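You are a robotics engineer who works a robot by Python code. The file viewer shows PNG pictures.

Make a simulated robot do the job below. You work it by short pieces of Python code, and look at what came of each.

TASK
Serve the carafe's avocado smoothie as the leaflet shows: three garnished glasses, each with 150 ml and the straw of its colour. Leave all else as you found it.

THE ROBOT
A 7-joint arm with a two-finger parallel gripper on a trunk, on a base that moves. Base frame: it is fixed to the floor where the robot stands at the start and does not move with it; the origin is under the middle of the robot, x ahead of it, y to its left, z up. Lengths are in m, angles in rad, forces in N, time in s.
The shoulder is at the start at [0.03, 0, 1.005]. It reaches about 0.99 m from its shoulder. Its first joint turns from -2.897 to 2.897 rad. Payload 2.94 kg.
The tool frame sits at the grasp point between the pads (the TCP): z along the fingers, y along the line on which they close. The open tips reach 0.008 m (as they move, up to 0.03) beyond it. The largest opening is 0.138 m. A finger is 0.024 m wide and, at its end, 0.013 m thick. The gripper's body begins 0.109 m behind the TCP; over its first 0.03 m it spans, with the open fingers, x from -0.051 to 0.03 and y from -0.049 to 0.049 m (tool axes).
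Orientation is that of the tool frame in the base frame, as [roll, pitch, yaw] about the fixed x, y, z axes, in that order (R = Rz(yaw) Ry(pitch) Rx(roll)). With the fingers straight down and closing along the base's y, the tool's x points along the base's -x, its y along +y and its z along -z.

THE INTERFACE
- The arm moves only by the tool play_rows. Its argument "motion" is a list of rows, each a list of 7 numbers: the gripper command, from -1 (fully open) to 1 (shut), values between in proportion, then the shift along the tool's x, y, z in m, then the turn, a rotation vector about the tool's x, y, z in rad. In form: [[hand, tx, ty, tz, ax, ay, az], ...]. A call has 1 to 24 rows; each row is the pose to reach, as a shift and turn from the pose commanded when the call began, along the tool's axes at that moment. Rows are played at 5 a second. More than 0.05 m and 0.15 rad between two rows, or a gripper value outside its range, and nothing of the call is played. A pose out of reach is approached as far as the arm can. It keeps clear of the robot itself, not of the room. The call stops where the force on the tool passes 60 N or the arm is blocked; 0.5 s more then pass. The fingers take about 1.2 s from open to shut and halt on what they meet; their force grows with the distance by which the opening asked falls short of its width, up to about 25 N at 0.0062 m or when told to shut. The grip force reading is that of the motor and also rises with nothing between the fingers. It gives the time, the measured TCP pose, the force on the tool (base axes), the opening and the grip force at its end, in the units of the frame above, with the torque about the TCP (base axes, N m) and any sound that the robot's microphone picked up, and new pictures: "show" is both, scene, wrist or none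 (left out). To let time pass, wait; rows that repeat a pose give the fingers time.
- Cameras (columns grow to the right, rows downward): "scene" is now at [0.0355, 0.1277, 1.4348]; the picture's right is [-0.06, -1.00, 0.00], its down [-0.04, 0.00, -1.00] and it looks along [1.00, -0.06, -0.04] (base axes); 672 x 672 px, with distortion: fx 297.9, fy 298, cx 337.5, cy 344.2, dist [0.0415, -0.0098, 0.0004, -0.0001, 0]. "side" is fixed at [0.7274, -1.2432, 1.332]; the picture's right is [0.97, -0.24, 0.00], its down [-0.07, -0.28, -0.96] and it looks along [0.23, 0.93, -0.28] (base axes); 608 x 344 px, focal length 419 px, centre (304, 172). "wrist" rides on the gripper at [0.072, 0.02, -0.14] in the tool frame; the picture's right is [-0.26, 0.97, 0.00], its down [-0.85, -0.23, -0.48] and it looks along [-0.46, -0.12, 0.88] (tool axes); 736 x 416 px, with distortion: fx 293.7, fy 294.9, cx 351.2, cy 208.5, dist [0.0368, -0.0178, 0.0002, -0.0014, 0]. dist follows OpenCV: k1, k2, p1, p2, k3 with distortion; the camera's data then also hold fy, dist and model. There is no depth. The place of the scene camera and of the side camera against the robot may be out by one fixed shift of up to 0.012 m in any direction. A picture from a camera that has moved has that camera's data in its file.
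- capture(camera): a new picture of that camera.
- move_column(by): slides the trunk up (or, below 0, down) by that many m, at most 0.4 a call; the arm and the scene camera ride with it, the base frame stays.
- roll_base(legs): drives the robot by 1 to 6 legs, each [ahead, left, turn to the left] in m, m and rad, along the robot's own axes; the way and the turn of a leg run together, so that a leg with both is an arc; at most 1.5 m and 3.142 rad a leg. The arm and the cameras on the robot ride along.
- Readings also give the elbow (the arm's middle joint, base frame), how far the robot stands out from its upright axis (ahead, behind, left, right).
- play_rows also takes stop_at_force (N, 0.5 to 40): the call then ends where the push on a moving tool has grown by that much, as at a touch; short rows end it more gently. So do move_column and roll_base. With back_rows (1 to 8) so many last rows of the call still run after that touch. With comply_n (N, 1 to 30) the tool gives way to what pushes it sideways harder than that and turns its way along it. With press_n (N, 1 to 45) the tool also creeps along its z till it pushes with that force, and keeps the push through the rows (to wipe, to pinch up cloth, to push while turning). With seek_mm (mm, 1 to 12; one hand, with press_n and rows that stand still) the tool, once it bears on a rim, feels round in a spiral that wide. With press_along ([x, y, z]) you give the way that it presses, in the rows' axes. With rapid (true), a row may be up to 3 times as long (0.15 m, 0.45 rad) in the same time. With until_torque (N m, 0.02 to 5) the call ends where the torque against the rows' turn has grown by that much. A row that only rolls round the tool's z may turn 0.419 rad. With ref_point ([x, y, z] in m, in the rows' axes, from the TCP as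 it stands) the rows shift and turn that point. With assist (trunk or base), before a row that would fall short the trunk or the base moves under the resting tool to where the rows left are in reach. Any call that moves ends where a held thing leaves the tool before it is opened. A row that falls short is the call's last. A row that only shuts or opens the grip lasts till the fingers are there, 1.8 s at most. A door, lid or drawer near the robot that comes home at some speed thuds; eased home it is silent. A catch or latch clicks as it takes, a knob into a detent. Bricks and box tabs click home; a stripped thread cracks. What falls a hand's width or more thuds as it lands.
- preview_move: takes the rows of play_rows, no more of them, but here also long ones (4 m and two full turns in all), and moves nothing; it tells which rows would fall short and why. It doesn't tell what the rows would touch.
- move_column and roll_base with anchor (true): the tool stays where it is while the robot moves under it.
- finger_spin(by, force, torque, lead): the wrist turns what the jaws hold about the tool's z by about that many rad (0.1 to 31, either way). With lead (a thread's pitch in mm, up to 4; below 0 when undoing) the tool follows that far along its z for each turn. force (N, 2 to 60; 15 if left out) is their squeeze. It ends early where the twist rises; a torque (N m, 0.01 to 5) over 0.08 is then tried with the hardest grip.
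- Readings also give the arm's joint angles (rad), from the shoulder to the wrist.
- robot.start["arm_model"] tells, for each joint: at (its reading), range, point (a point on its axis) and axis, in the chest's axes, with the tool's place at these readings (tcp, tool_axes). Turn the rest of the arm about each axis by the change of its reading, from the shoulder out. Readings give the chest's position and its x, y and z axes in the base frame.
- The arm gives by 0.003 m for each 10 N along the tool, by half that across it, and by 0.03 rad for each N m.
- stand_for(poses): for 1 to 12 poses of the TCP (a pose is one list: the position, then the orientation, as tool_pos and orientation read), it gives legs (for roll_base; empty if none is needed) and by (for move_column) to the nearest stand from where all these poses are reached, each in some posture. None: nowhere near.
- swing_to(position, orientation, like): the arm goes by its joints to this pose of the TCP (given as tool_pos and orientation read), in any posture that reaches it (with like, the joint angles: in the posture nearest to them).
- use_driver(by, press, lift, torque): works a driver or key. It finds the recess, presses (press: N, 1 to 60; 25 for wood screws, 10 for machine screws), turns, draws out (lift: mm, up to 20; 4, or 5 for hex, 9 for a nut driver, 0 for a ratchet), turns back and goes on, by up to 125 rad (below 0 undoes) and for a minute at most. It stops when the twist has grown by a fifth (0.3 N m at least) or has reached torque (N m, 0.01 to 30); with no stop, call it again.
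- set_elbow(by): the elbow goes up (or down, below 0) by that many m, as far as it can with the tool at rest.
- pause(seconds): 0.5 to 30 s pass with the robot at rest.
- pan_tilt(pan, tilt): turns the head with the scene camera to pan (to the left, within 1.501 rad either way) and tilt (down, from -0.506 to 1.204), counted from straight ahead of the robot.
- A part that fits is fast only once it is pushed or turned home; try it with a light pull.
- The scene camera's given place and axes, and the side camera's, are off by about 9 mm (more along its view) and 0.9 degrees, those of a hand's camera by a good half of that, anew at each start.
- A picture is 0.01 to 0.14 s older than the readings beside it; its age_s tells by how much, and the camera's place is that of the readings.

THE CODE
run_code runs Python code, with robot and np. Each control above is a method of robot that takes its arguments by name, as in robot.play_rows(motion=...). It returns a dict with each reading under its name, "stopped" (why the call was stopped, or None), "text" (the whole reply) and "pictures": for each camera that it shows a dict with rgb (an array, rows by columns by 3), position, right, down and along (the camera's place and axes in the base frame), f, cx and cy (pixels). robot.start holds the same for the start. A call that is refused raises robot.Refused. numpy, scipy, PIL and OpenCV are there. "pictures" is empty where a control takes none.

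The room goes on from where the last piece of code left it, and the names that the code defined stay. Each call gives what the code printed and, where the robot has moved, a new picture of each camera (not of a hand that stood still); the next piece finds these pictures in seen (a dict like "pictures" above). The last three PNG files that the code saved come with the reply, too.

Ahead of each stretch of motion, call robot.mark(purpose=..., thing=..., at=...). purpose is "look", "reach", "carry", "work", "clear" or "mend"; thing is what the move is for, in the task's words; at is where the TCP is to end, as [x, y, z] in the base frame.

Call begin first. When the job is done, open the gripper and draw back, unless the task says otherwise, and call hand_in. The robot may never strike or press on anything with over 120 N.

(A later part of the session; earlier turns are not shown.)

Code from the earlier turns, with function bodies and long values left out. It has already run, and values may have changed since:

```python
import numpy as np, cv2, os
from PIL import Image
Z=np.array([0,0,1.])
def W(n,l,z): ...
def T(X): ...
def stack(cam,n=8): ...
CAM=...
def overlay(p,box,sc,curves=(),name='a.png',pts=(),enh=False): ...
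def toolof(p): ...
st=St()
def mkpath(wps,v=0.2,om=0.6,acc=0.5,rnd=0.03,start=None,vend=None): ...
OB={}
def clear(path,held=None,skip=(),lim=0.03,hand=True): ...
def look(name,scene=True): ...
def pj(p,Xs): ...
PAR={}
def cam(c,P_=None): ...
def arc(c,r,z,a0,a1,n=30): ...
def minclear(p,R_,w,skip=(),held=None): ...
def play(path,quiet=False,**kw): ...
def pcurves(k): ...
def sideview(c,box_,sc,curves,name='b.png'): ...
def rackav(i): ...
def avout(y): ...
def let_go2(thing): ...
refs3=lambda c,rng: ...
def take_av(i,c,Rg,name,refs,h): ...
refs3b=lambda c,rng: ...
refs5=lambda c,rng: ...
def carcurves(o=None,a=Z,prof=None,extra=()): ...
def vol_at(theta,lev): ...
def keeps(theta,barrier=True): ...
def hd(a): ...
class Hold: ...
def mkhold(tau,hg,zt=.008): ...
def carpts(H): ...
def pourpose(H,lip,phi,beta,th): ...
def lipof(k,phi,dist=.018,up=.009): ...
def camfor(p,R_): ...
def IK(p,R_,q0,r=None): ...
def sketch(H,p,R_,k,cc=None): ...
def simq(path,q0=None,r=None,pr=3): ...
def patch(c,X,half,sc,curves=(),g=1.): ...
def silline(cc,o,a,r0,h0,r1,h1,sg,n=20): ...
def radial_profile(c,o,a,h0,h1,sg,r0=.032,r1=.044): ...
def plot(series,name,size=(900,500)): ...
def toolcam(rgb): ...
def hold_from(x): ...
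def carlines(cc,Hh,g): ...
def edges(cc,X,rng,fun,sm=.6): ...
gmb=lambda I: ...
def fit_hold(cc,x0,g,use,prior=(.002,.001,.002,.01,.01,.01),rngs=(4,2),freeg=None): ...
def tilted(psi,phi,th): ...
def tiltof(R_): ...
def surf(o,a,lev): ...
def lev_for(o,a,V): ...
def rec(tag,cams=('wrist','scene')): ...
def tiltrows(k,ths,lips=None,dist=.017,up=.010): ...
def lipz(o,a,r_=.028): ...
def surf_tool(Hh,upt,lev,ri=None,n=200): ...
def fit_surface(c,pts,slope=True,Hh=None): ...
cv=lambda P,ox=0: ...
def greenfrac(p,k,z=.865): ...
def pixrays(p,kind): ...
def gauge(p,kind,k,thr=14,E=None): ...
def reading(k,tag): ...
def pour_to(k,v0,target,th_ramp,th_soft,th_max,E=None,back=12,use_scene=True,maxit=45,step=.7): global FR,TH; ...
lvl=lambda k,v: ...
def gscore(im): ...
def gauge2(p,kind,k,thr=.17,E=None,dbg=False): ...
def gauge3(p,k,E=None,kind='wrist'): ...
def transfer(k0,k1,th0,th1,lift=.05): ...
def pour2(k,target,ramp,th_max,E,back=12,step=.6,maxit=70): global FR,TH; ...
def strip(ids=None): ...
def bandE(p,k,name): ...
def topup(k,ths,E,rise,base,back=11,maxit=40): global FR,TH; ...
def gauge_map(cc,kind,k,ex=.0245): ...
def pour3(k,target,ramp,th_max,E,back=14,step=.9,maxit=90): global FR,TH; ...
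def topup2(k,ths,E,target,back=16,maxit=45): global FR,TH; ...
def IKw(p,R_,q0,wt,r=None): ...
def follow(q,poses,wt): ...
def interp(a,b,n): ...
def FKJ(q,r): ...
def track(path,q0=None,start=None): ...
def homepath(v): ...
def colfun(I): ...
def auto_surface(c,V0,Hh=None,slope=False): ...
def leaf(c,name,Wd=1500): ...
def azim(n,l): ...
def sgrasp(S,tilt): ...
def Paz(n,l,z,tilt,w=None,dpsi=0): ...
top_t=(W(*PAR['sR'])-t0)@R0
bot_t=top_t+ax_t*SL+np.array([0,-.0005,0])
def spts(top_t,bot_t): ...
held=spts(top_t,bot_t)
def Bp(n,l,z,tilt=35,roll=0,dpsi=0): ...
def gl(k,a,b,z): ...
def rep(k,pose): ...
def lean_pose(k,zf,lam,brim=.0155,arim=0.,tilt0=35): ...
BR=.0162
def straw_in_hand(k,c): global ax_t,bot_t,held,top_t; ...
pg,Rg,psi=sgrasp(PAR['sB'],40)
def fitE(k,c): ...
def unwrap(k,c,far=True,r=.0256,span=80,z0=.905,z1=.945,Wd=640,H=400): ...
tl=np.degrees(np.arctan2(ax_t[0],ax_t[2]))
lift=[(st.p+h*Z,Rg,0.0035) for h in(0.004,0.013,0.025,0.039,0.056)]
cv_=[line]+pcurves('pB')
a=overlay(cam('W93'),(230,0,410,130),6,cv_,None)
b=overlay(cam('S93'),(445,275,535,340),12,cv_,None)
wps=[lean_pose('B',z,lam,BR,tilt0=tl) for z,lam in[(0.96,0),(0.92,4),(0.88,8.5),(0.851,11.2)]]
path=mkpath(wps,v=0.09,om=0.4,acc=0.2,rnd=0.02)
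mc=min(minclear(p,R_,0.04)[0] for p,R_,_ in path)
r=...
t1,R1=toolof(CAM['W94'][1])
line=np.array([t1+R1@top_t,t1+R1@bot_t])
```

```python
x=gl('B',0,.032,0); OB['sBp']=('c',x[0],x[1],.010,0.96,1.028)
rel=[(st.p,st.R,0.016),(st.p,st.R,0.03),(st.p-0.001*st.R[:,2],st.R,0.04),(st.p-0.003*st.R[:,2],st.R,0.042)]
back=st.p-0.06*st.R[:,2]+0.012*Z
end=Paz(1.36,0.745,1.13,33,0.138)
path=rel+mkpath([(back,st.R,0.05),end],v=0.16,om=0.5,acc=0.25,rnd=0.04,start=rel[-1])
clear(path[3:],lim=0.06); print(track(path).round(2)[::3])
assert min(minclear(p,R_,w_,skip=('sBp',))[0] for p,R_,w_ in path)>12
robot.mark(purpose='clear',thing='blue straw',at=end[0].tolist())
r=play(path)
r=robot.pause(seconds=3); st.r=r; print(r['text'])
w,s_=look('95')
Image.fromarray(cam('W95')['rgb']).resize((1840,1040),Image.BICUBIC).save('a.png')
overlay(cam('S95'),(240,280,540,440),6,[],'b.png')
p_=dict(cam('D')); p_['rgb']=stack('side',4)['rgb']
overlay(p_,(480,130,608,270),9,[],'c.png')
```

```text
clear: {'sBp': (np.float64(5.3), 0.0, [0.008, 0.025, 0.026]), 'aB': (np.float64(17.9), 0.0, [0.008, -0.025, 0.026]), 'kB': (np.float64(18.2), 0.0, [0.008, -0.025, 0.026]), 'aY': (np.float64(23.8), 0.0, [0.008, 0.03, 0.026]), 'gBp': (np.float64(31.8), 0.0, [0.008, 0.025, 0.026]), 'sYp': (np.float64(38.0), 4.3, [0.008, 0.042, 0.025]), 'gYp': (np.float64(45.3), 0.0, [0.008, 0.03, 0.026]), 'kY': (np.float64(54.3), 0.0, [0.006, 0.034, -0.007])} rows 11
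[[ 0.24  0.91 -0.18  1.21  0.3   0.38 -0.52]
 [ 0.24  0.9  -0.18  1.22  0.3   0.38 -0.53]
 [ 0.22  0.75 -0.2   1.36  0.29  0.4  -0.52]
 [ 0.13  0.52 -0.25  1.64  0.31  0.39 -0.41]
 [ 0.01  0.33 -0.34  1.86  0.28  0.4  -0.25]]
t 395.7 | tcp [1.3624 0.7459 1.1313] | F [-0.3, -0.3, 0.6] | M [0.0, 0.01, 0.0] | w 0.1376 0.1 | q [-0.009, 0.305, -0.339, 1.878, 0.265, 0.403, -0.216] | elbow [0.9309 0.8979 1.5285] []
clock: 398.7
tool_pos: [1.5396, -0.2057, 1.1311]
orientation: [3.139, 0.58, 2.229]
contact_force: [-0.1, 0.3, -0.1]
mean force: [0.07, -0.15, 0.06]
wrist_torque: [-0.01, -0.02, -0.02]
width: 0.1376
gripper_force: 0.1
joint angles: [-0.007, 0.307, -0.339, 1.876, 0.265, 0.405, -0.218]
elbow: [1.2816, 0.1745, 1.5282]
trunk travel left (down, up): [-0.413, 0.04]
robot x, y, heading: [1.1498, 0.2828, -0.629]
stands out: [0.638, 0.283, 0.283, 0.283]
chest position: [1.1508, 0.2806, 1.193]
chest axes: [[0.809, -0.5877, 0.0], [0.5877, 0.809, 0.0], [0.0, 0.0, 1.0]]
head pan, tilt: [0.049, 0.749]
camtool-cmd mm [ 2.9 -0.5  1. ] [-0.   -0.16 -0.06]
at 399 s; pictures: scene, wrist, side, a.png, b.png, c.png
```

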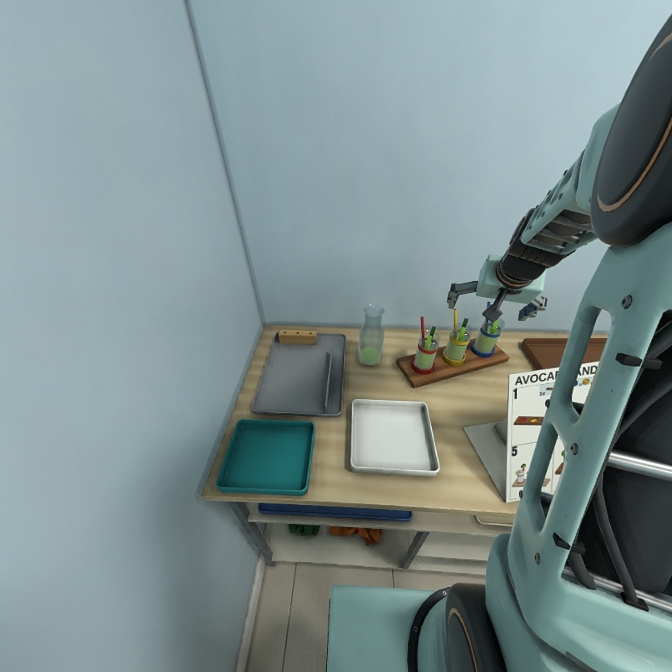

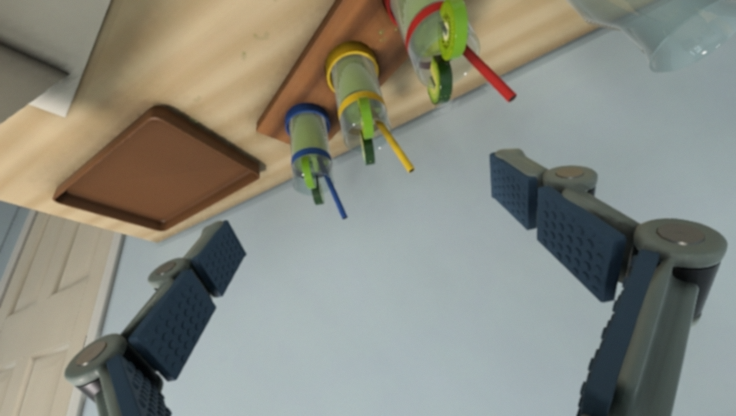

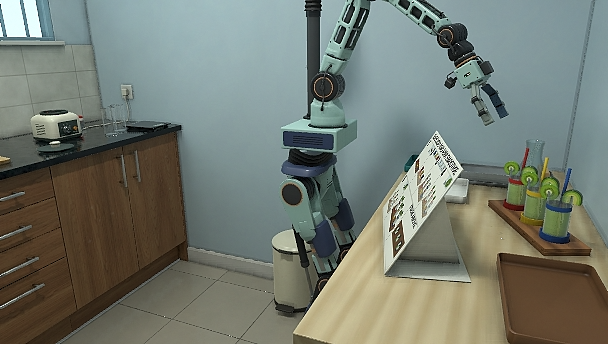

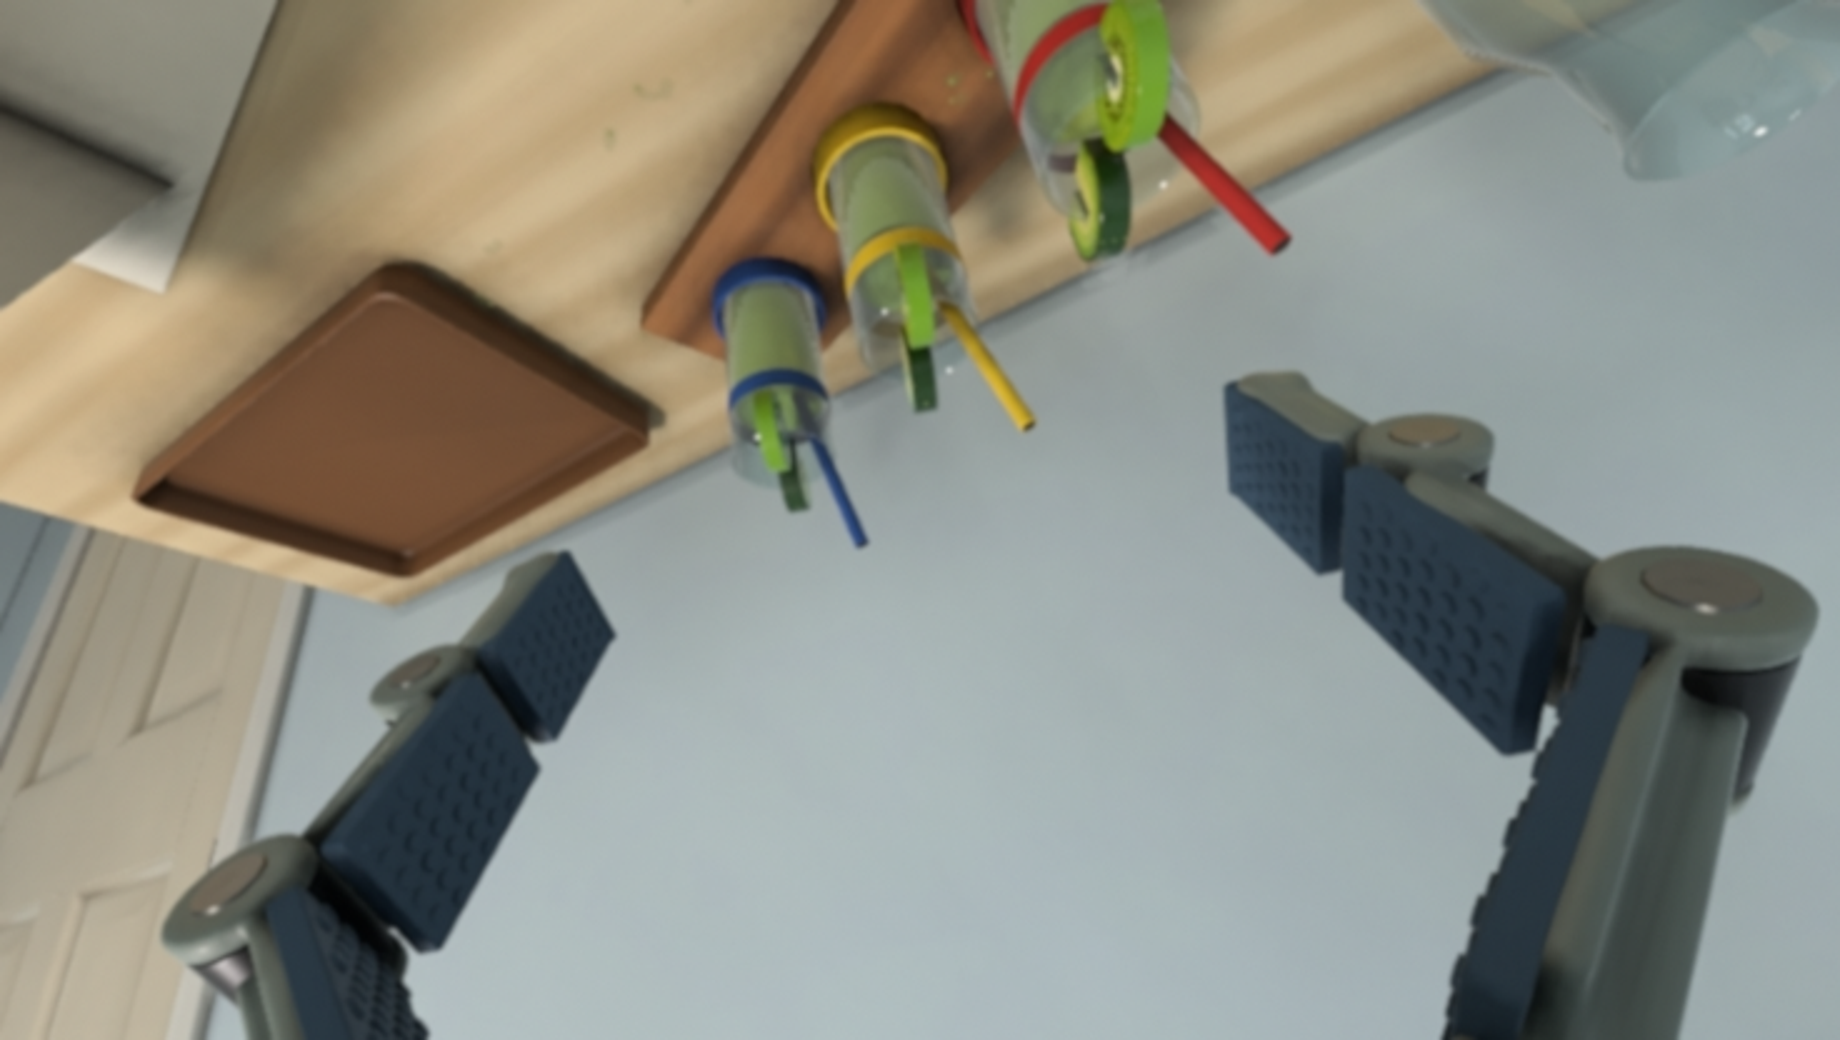

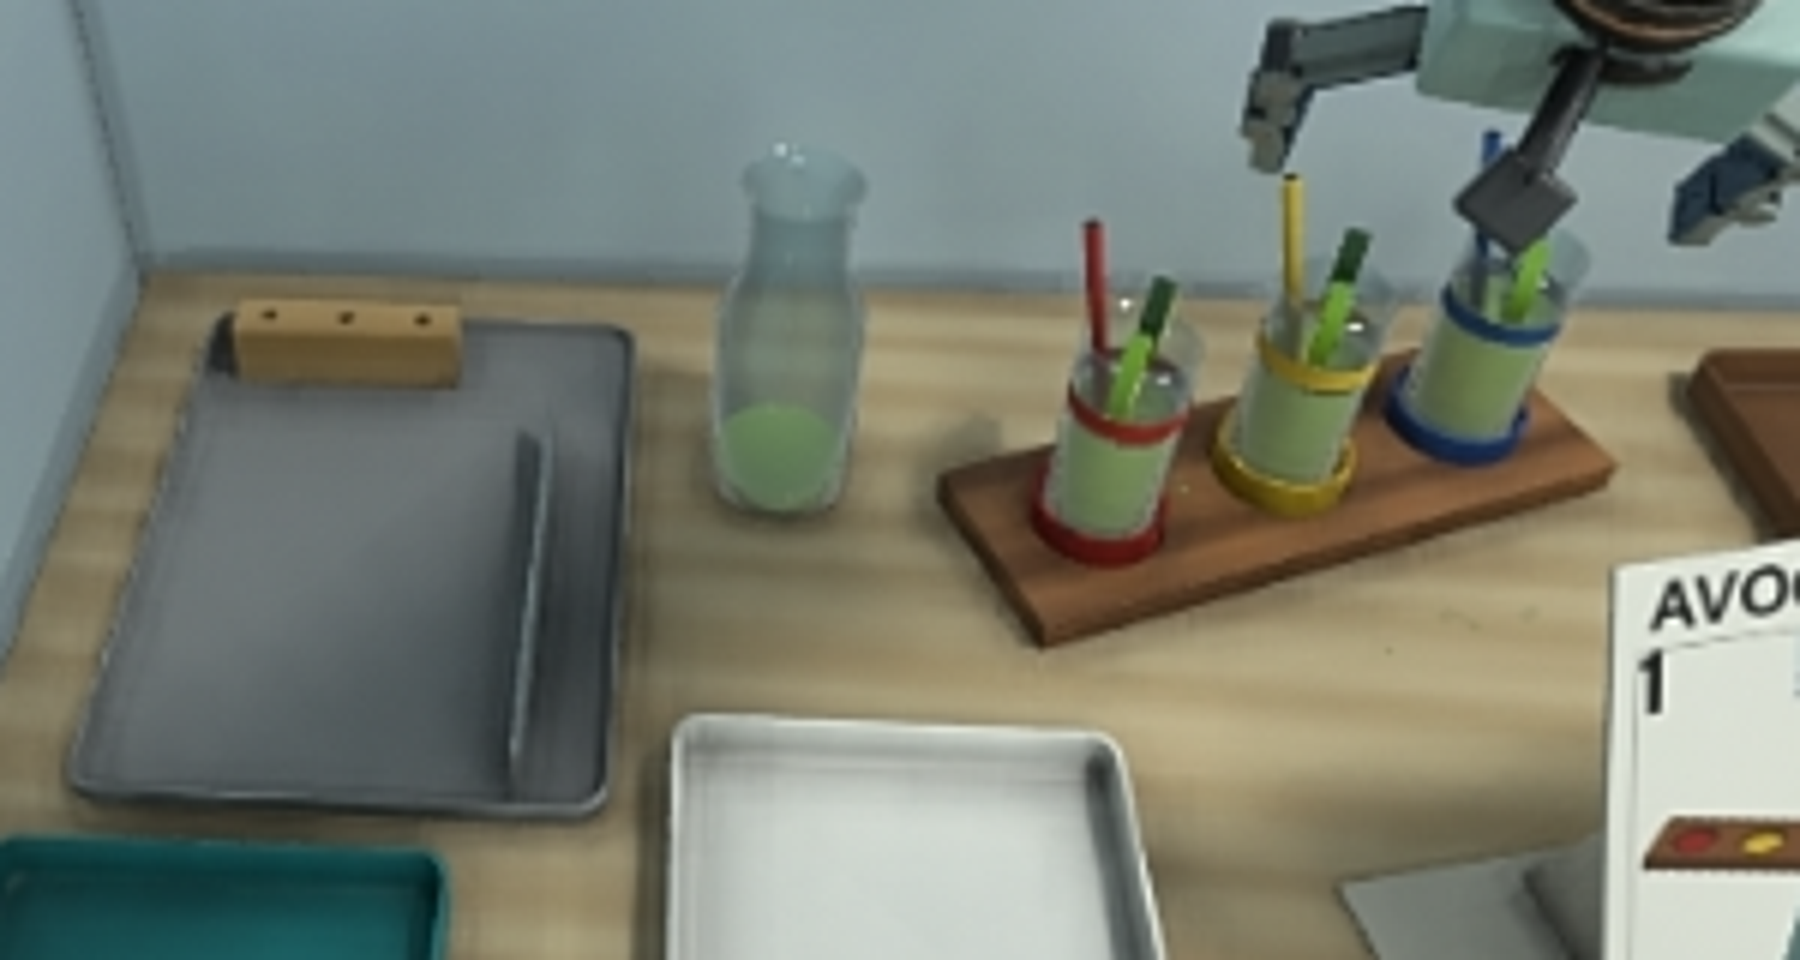

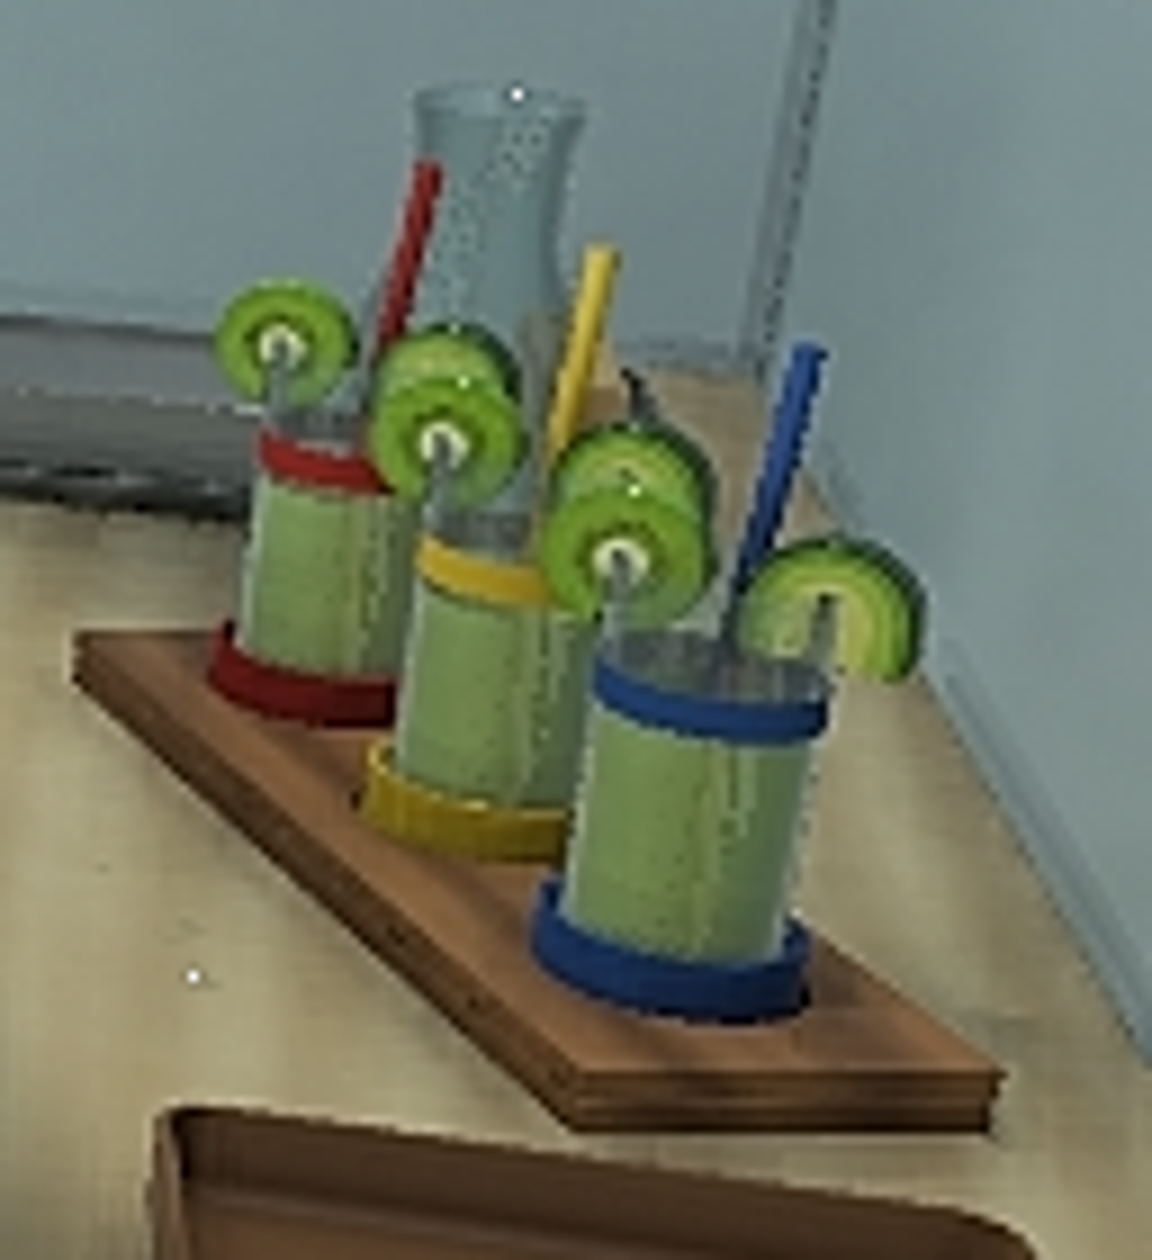

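```python
ims=[]
for k in ('pR','pY','pB'):
    print(k,fitE(k,'W95')); ims.append(unwrap(k,'W95'))
Image.fromarray(np.hstack(ims)).save('a.png')
a=overlay(cam('S3'),(190,280,672,540),2.6,[],None); b=overlay(cam('S95'),(190,280,672,540),2.6,[],None)
Image.fromarray(np.vstack([a,b])).save('b.png')
```

```text
pR [-0.4  0.   0.1 -0.1 -0.4 -0.2]
pY [-0.3  0.1 -0.1  0.  -0.3 -0. ]
pB [ 0.2 -0.1 -0.1  0.3  0.3  0.1]
at 399 s; pictures: a.png, b.png
```

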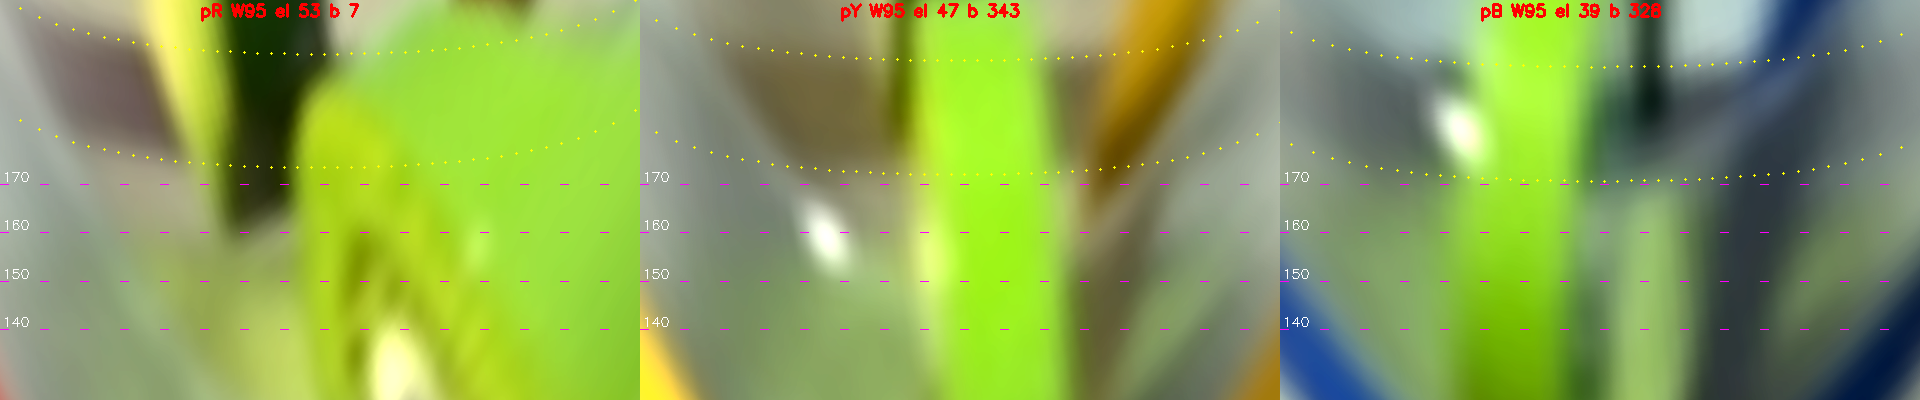

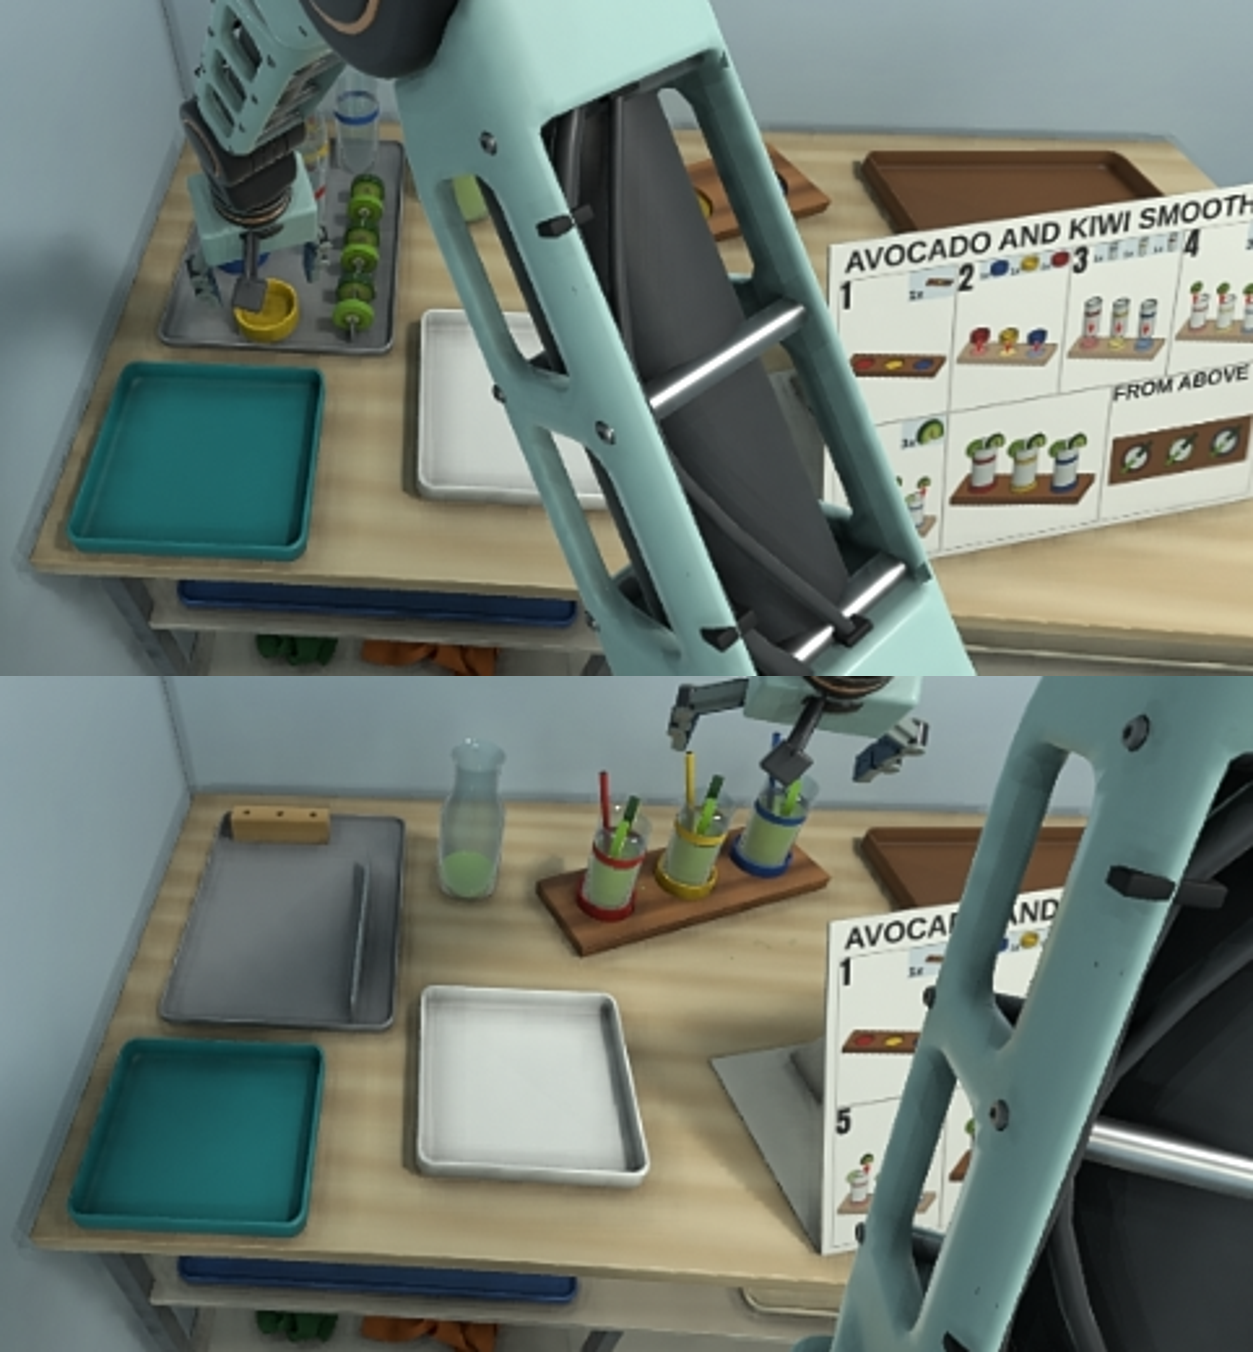

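```python
r=robot.pause(seconds=12); st.r=r
w,s_=look('96')
ims=[];ims0=[]
for k in ('pR','pY','pB'):
    fitE(k,'W96'); ims.append(unwrap(k,'W96'))
for k,c in (('pR','W83'),('pR','W84'),('pY','W94')):
    try:
        print(fitE(k,c)); ims0.append(unwrap(k,c))
    except Exception as e: print(e); ims0.append(np.zeros_like(ims[0]))
Image.fromarray(np.vstack([np.hstack(ims),np.hstack(ims0)])).save('a.png')
a=overlay(cam('W95'),(270,0,530,230),3.6,[],None); b=overlay(cam('W96'),(270,0,530,230),3.6,[],None)
Image.fromarray(np.hstack([a,b])).save('b.png')
p_=dict(cam('D')); p_['rgb']=stack('side',4)['rgb']
overlay(p_,(500,150,590,250),10,[],'c.png')
```

```text
camtool-cmd mm [ 2.9 -0.5  1. ] [-0.   -0.16 -0.06]
[-0.9 -0.2 -0.4  0.3 -0.6 -0.2]
[-0.4 -0.4 -0.6  0.5 -0.3  0. ]
[0. 0. 0. 0. 0. 0.]
at 411 s; pictures: scene, wrist, side, a.png, b.png, c.png
```

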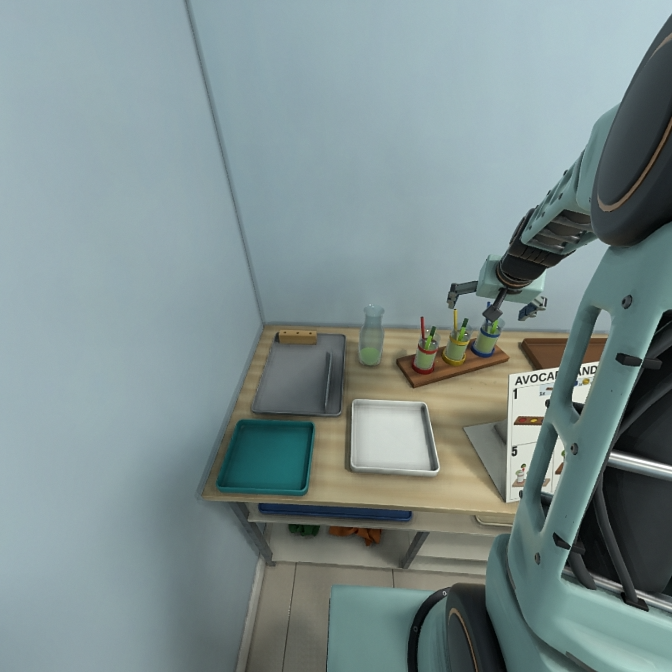

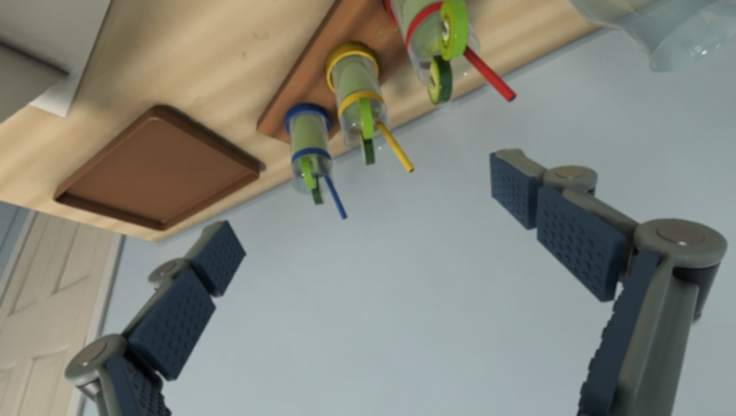

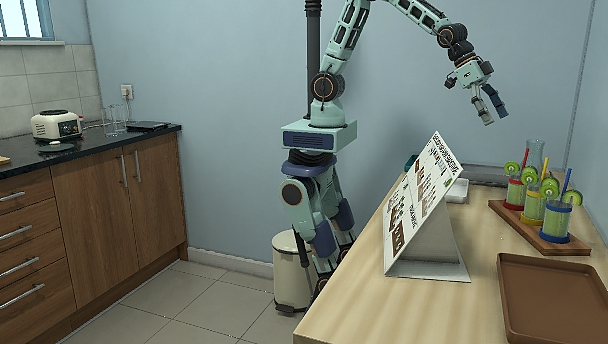

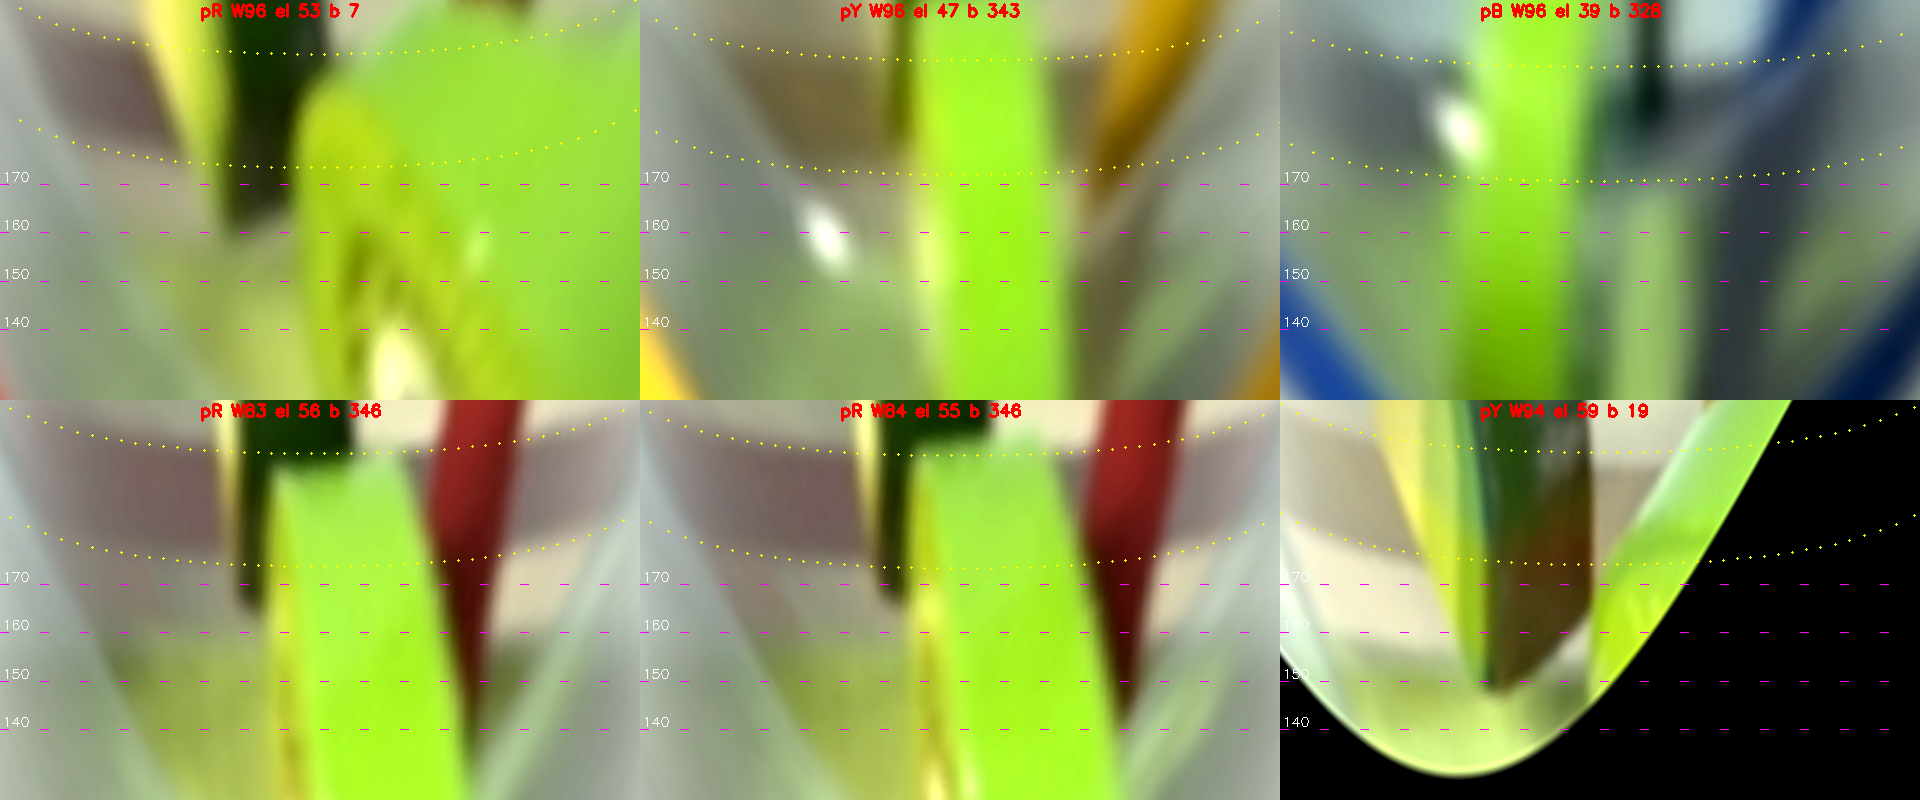

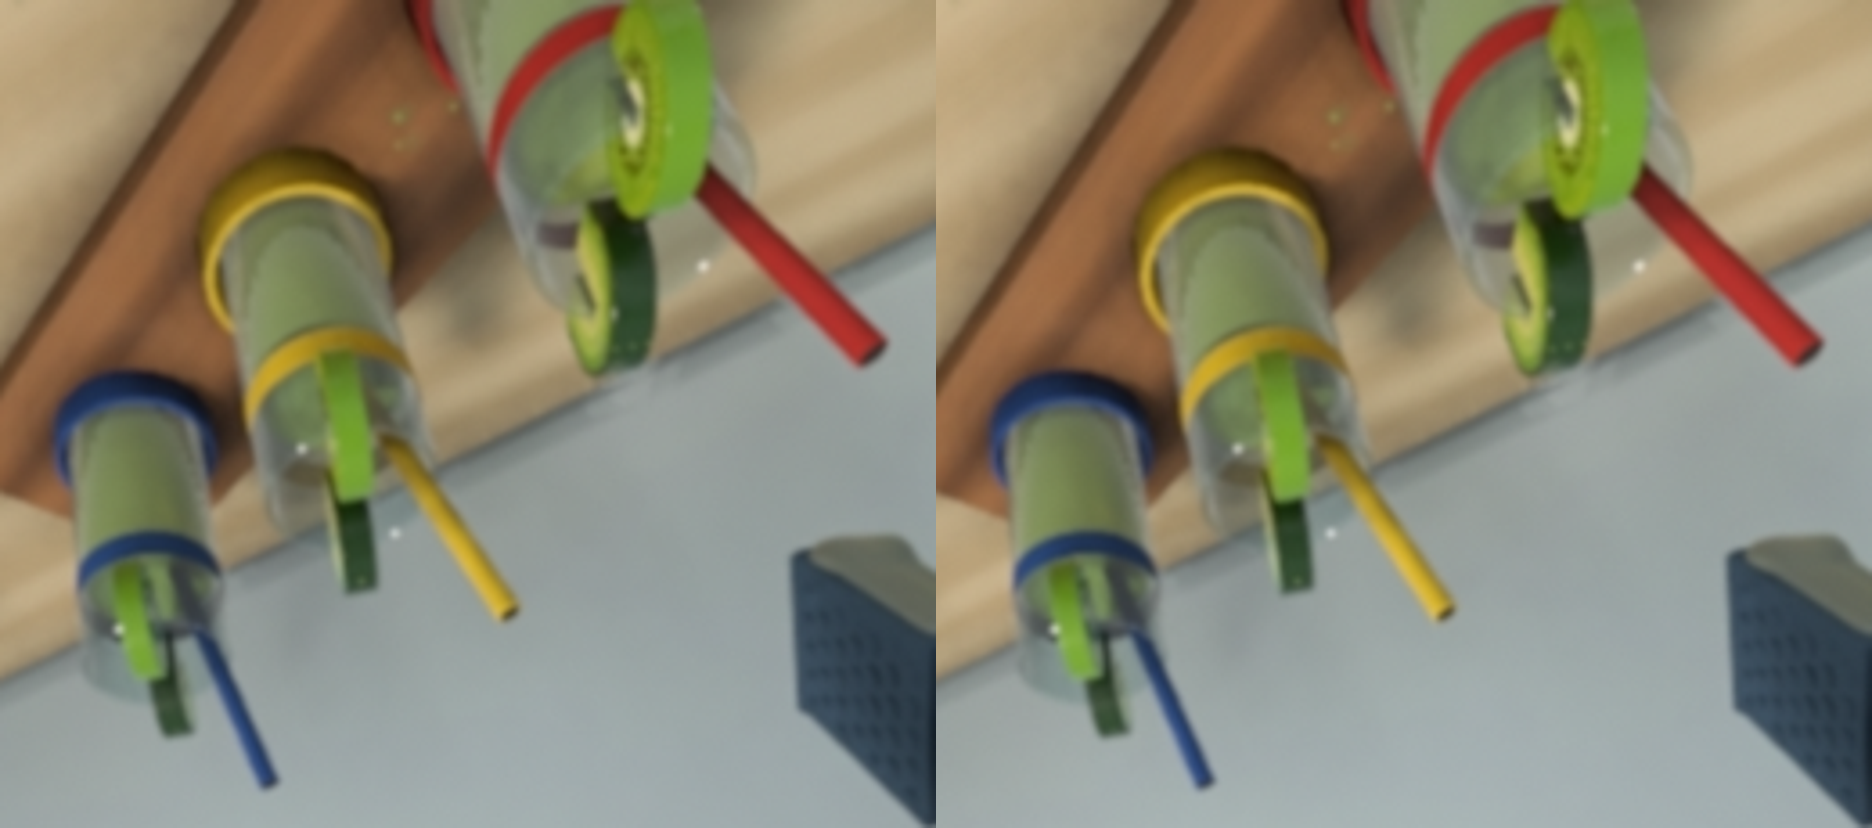

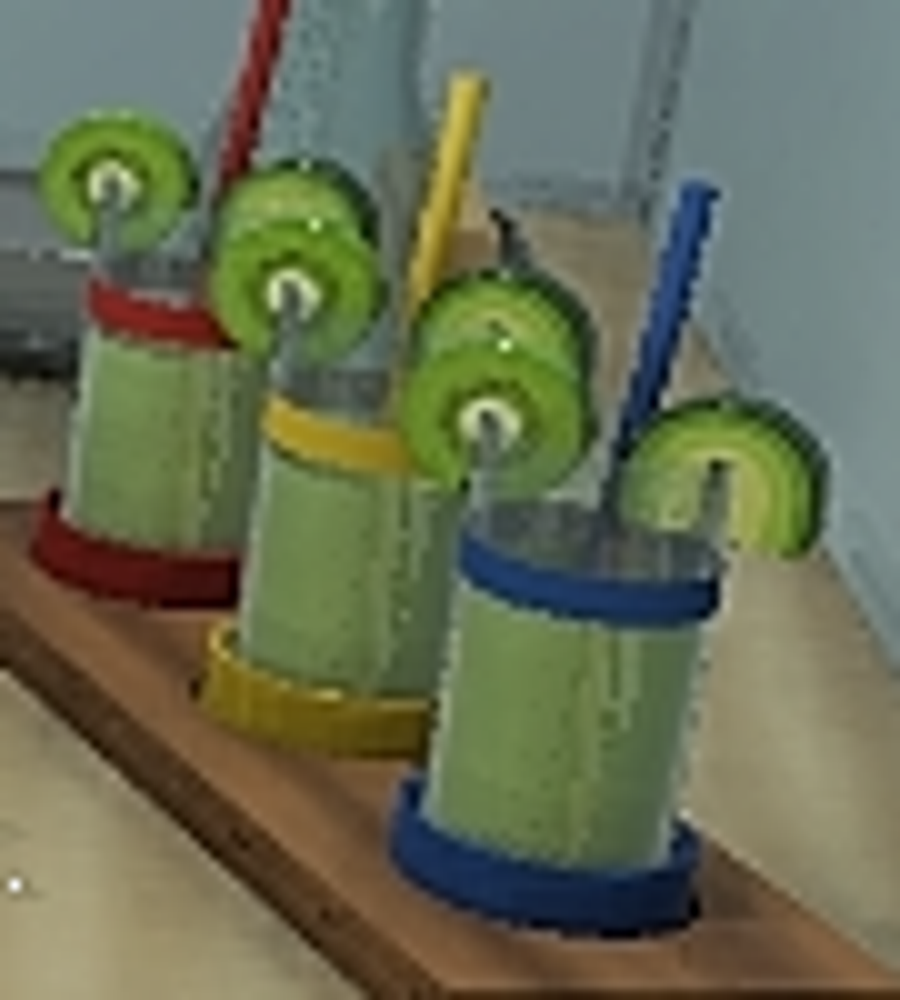

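```python
cc=(1.4995,0.989)
def rings(vs,fl=0.827): return [arc(cc,.0368,fl+v/4.254/1000,0,360,90) for v in vs]
ims=[overlay(cam(c),(352,300,392,372),9,[],None) for c in ('S78','S82','S88','S93','S96')]
Image.fromarray(np.hstack(ims)).save('a.png')
ims=[overlay(cam('W77'),(265,0,405,120),4.5,rings([47,77]),None),overlay(cam('W83'),(450,0,590,120),4.5,rings([47,77]),None),overlay(cam('W85'),(450,0,590,120),4.5,rings([47,77]),None)]
Image.fromarray(np.hstack(ims)).save('b.png')
ims=[]
for c in CAM:
    if c.startswith('W') and c[1:].isdigit() and 60<=int(c[1:])<=76:
        p=cam(c); print(c,T(p['position']),pj(p,W(*PAR['pB'],0.92)).round(),pj(p,W(*cc,0.9)).round())
```

```text
W60 [1.4048 0.8582 1.1321] [[241. 306.]] [[592.  12.]]
W61 [1.2901 0.9829 0.933 ] [[-75. 298.]] [[353. 163.]]
W62 [1.3437 0.9894 0.9068] [[-141.  347.]] [[350. 198.]]
W63 [1.3473 0.4835 1.0356] [[471. 286.]] [[796. 440.]]
W64 [1.3584 0.5028 1.0599] [[473. 331.]] [[549. 371.]]
W65 [1.3584 0.5028 1.0599] [[473. 331.]] [[549. 371.]]
W66 [1.355  0.4963 1.0478] [[472. 324.]] [[680. 452.]]
W67 [1.354  0.4972 1.048 ] [[469. 324.]] [[687. 459.]]
W68 [1.3554 0.5037 1.0603] [[470. 330.]] [[560. 383.]]
W69 [1.3029 0.6351 1.0753] [[355. 262.]] [[746. 519.]]
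W70 [1.3081 0.6409 1.0784] [[353. 270.]] [[703. 522.]]
W71 [1.313  0.6484 1.0907] [[359. 270.]] [[643. 491.]]
W72 [1.3105 0.6445 1.0854] [[358. 269.]] [[675. 508.]]
W73 [1.2641 0.7436 1.0793] [[301. 205.]] [[636. 515.]]
W74 [1.2711 0.7564 1.0897] [[310. 210.]] [[628. 574.]]
W75 [1.2691 0.7529 1.0854] [[308. 209.]] [[631. 561.]]
W76 [1.3431 0.9907 0.9191] [[-144.  331.]] [[343. 177.]]
at 411 s; pictures: a.png, b.png
```

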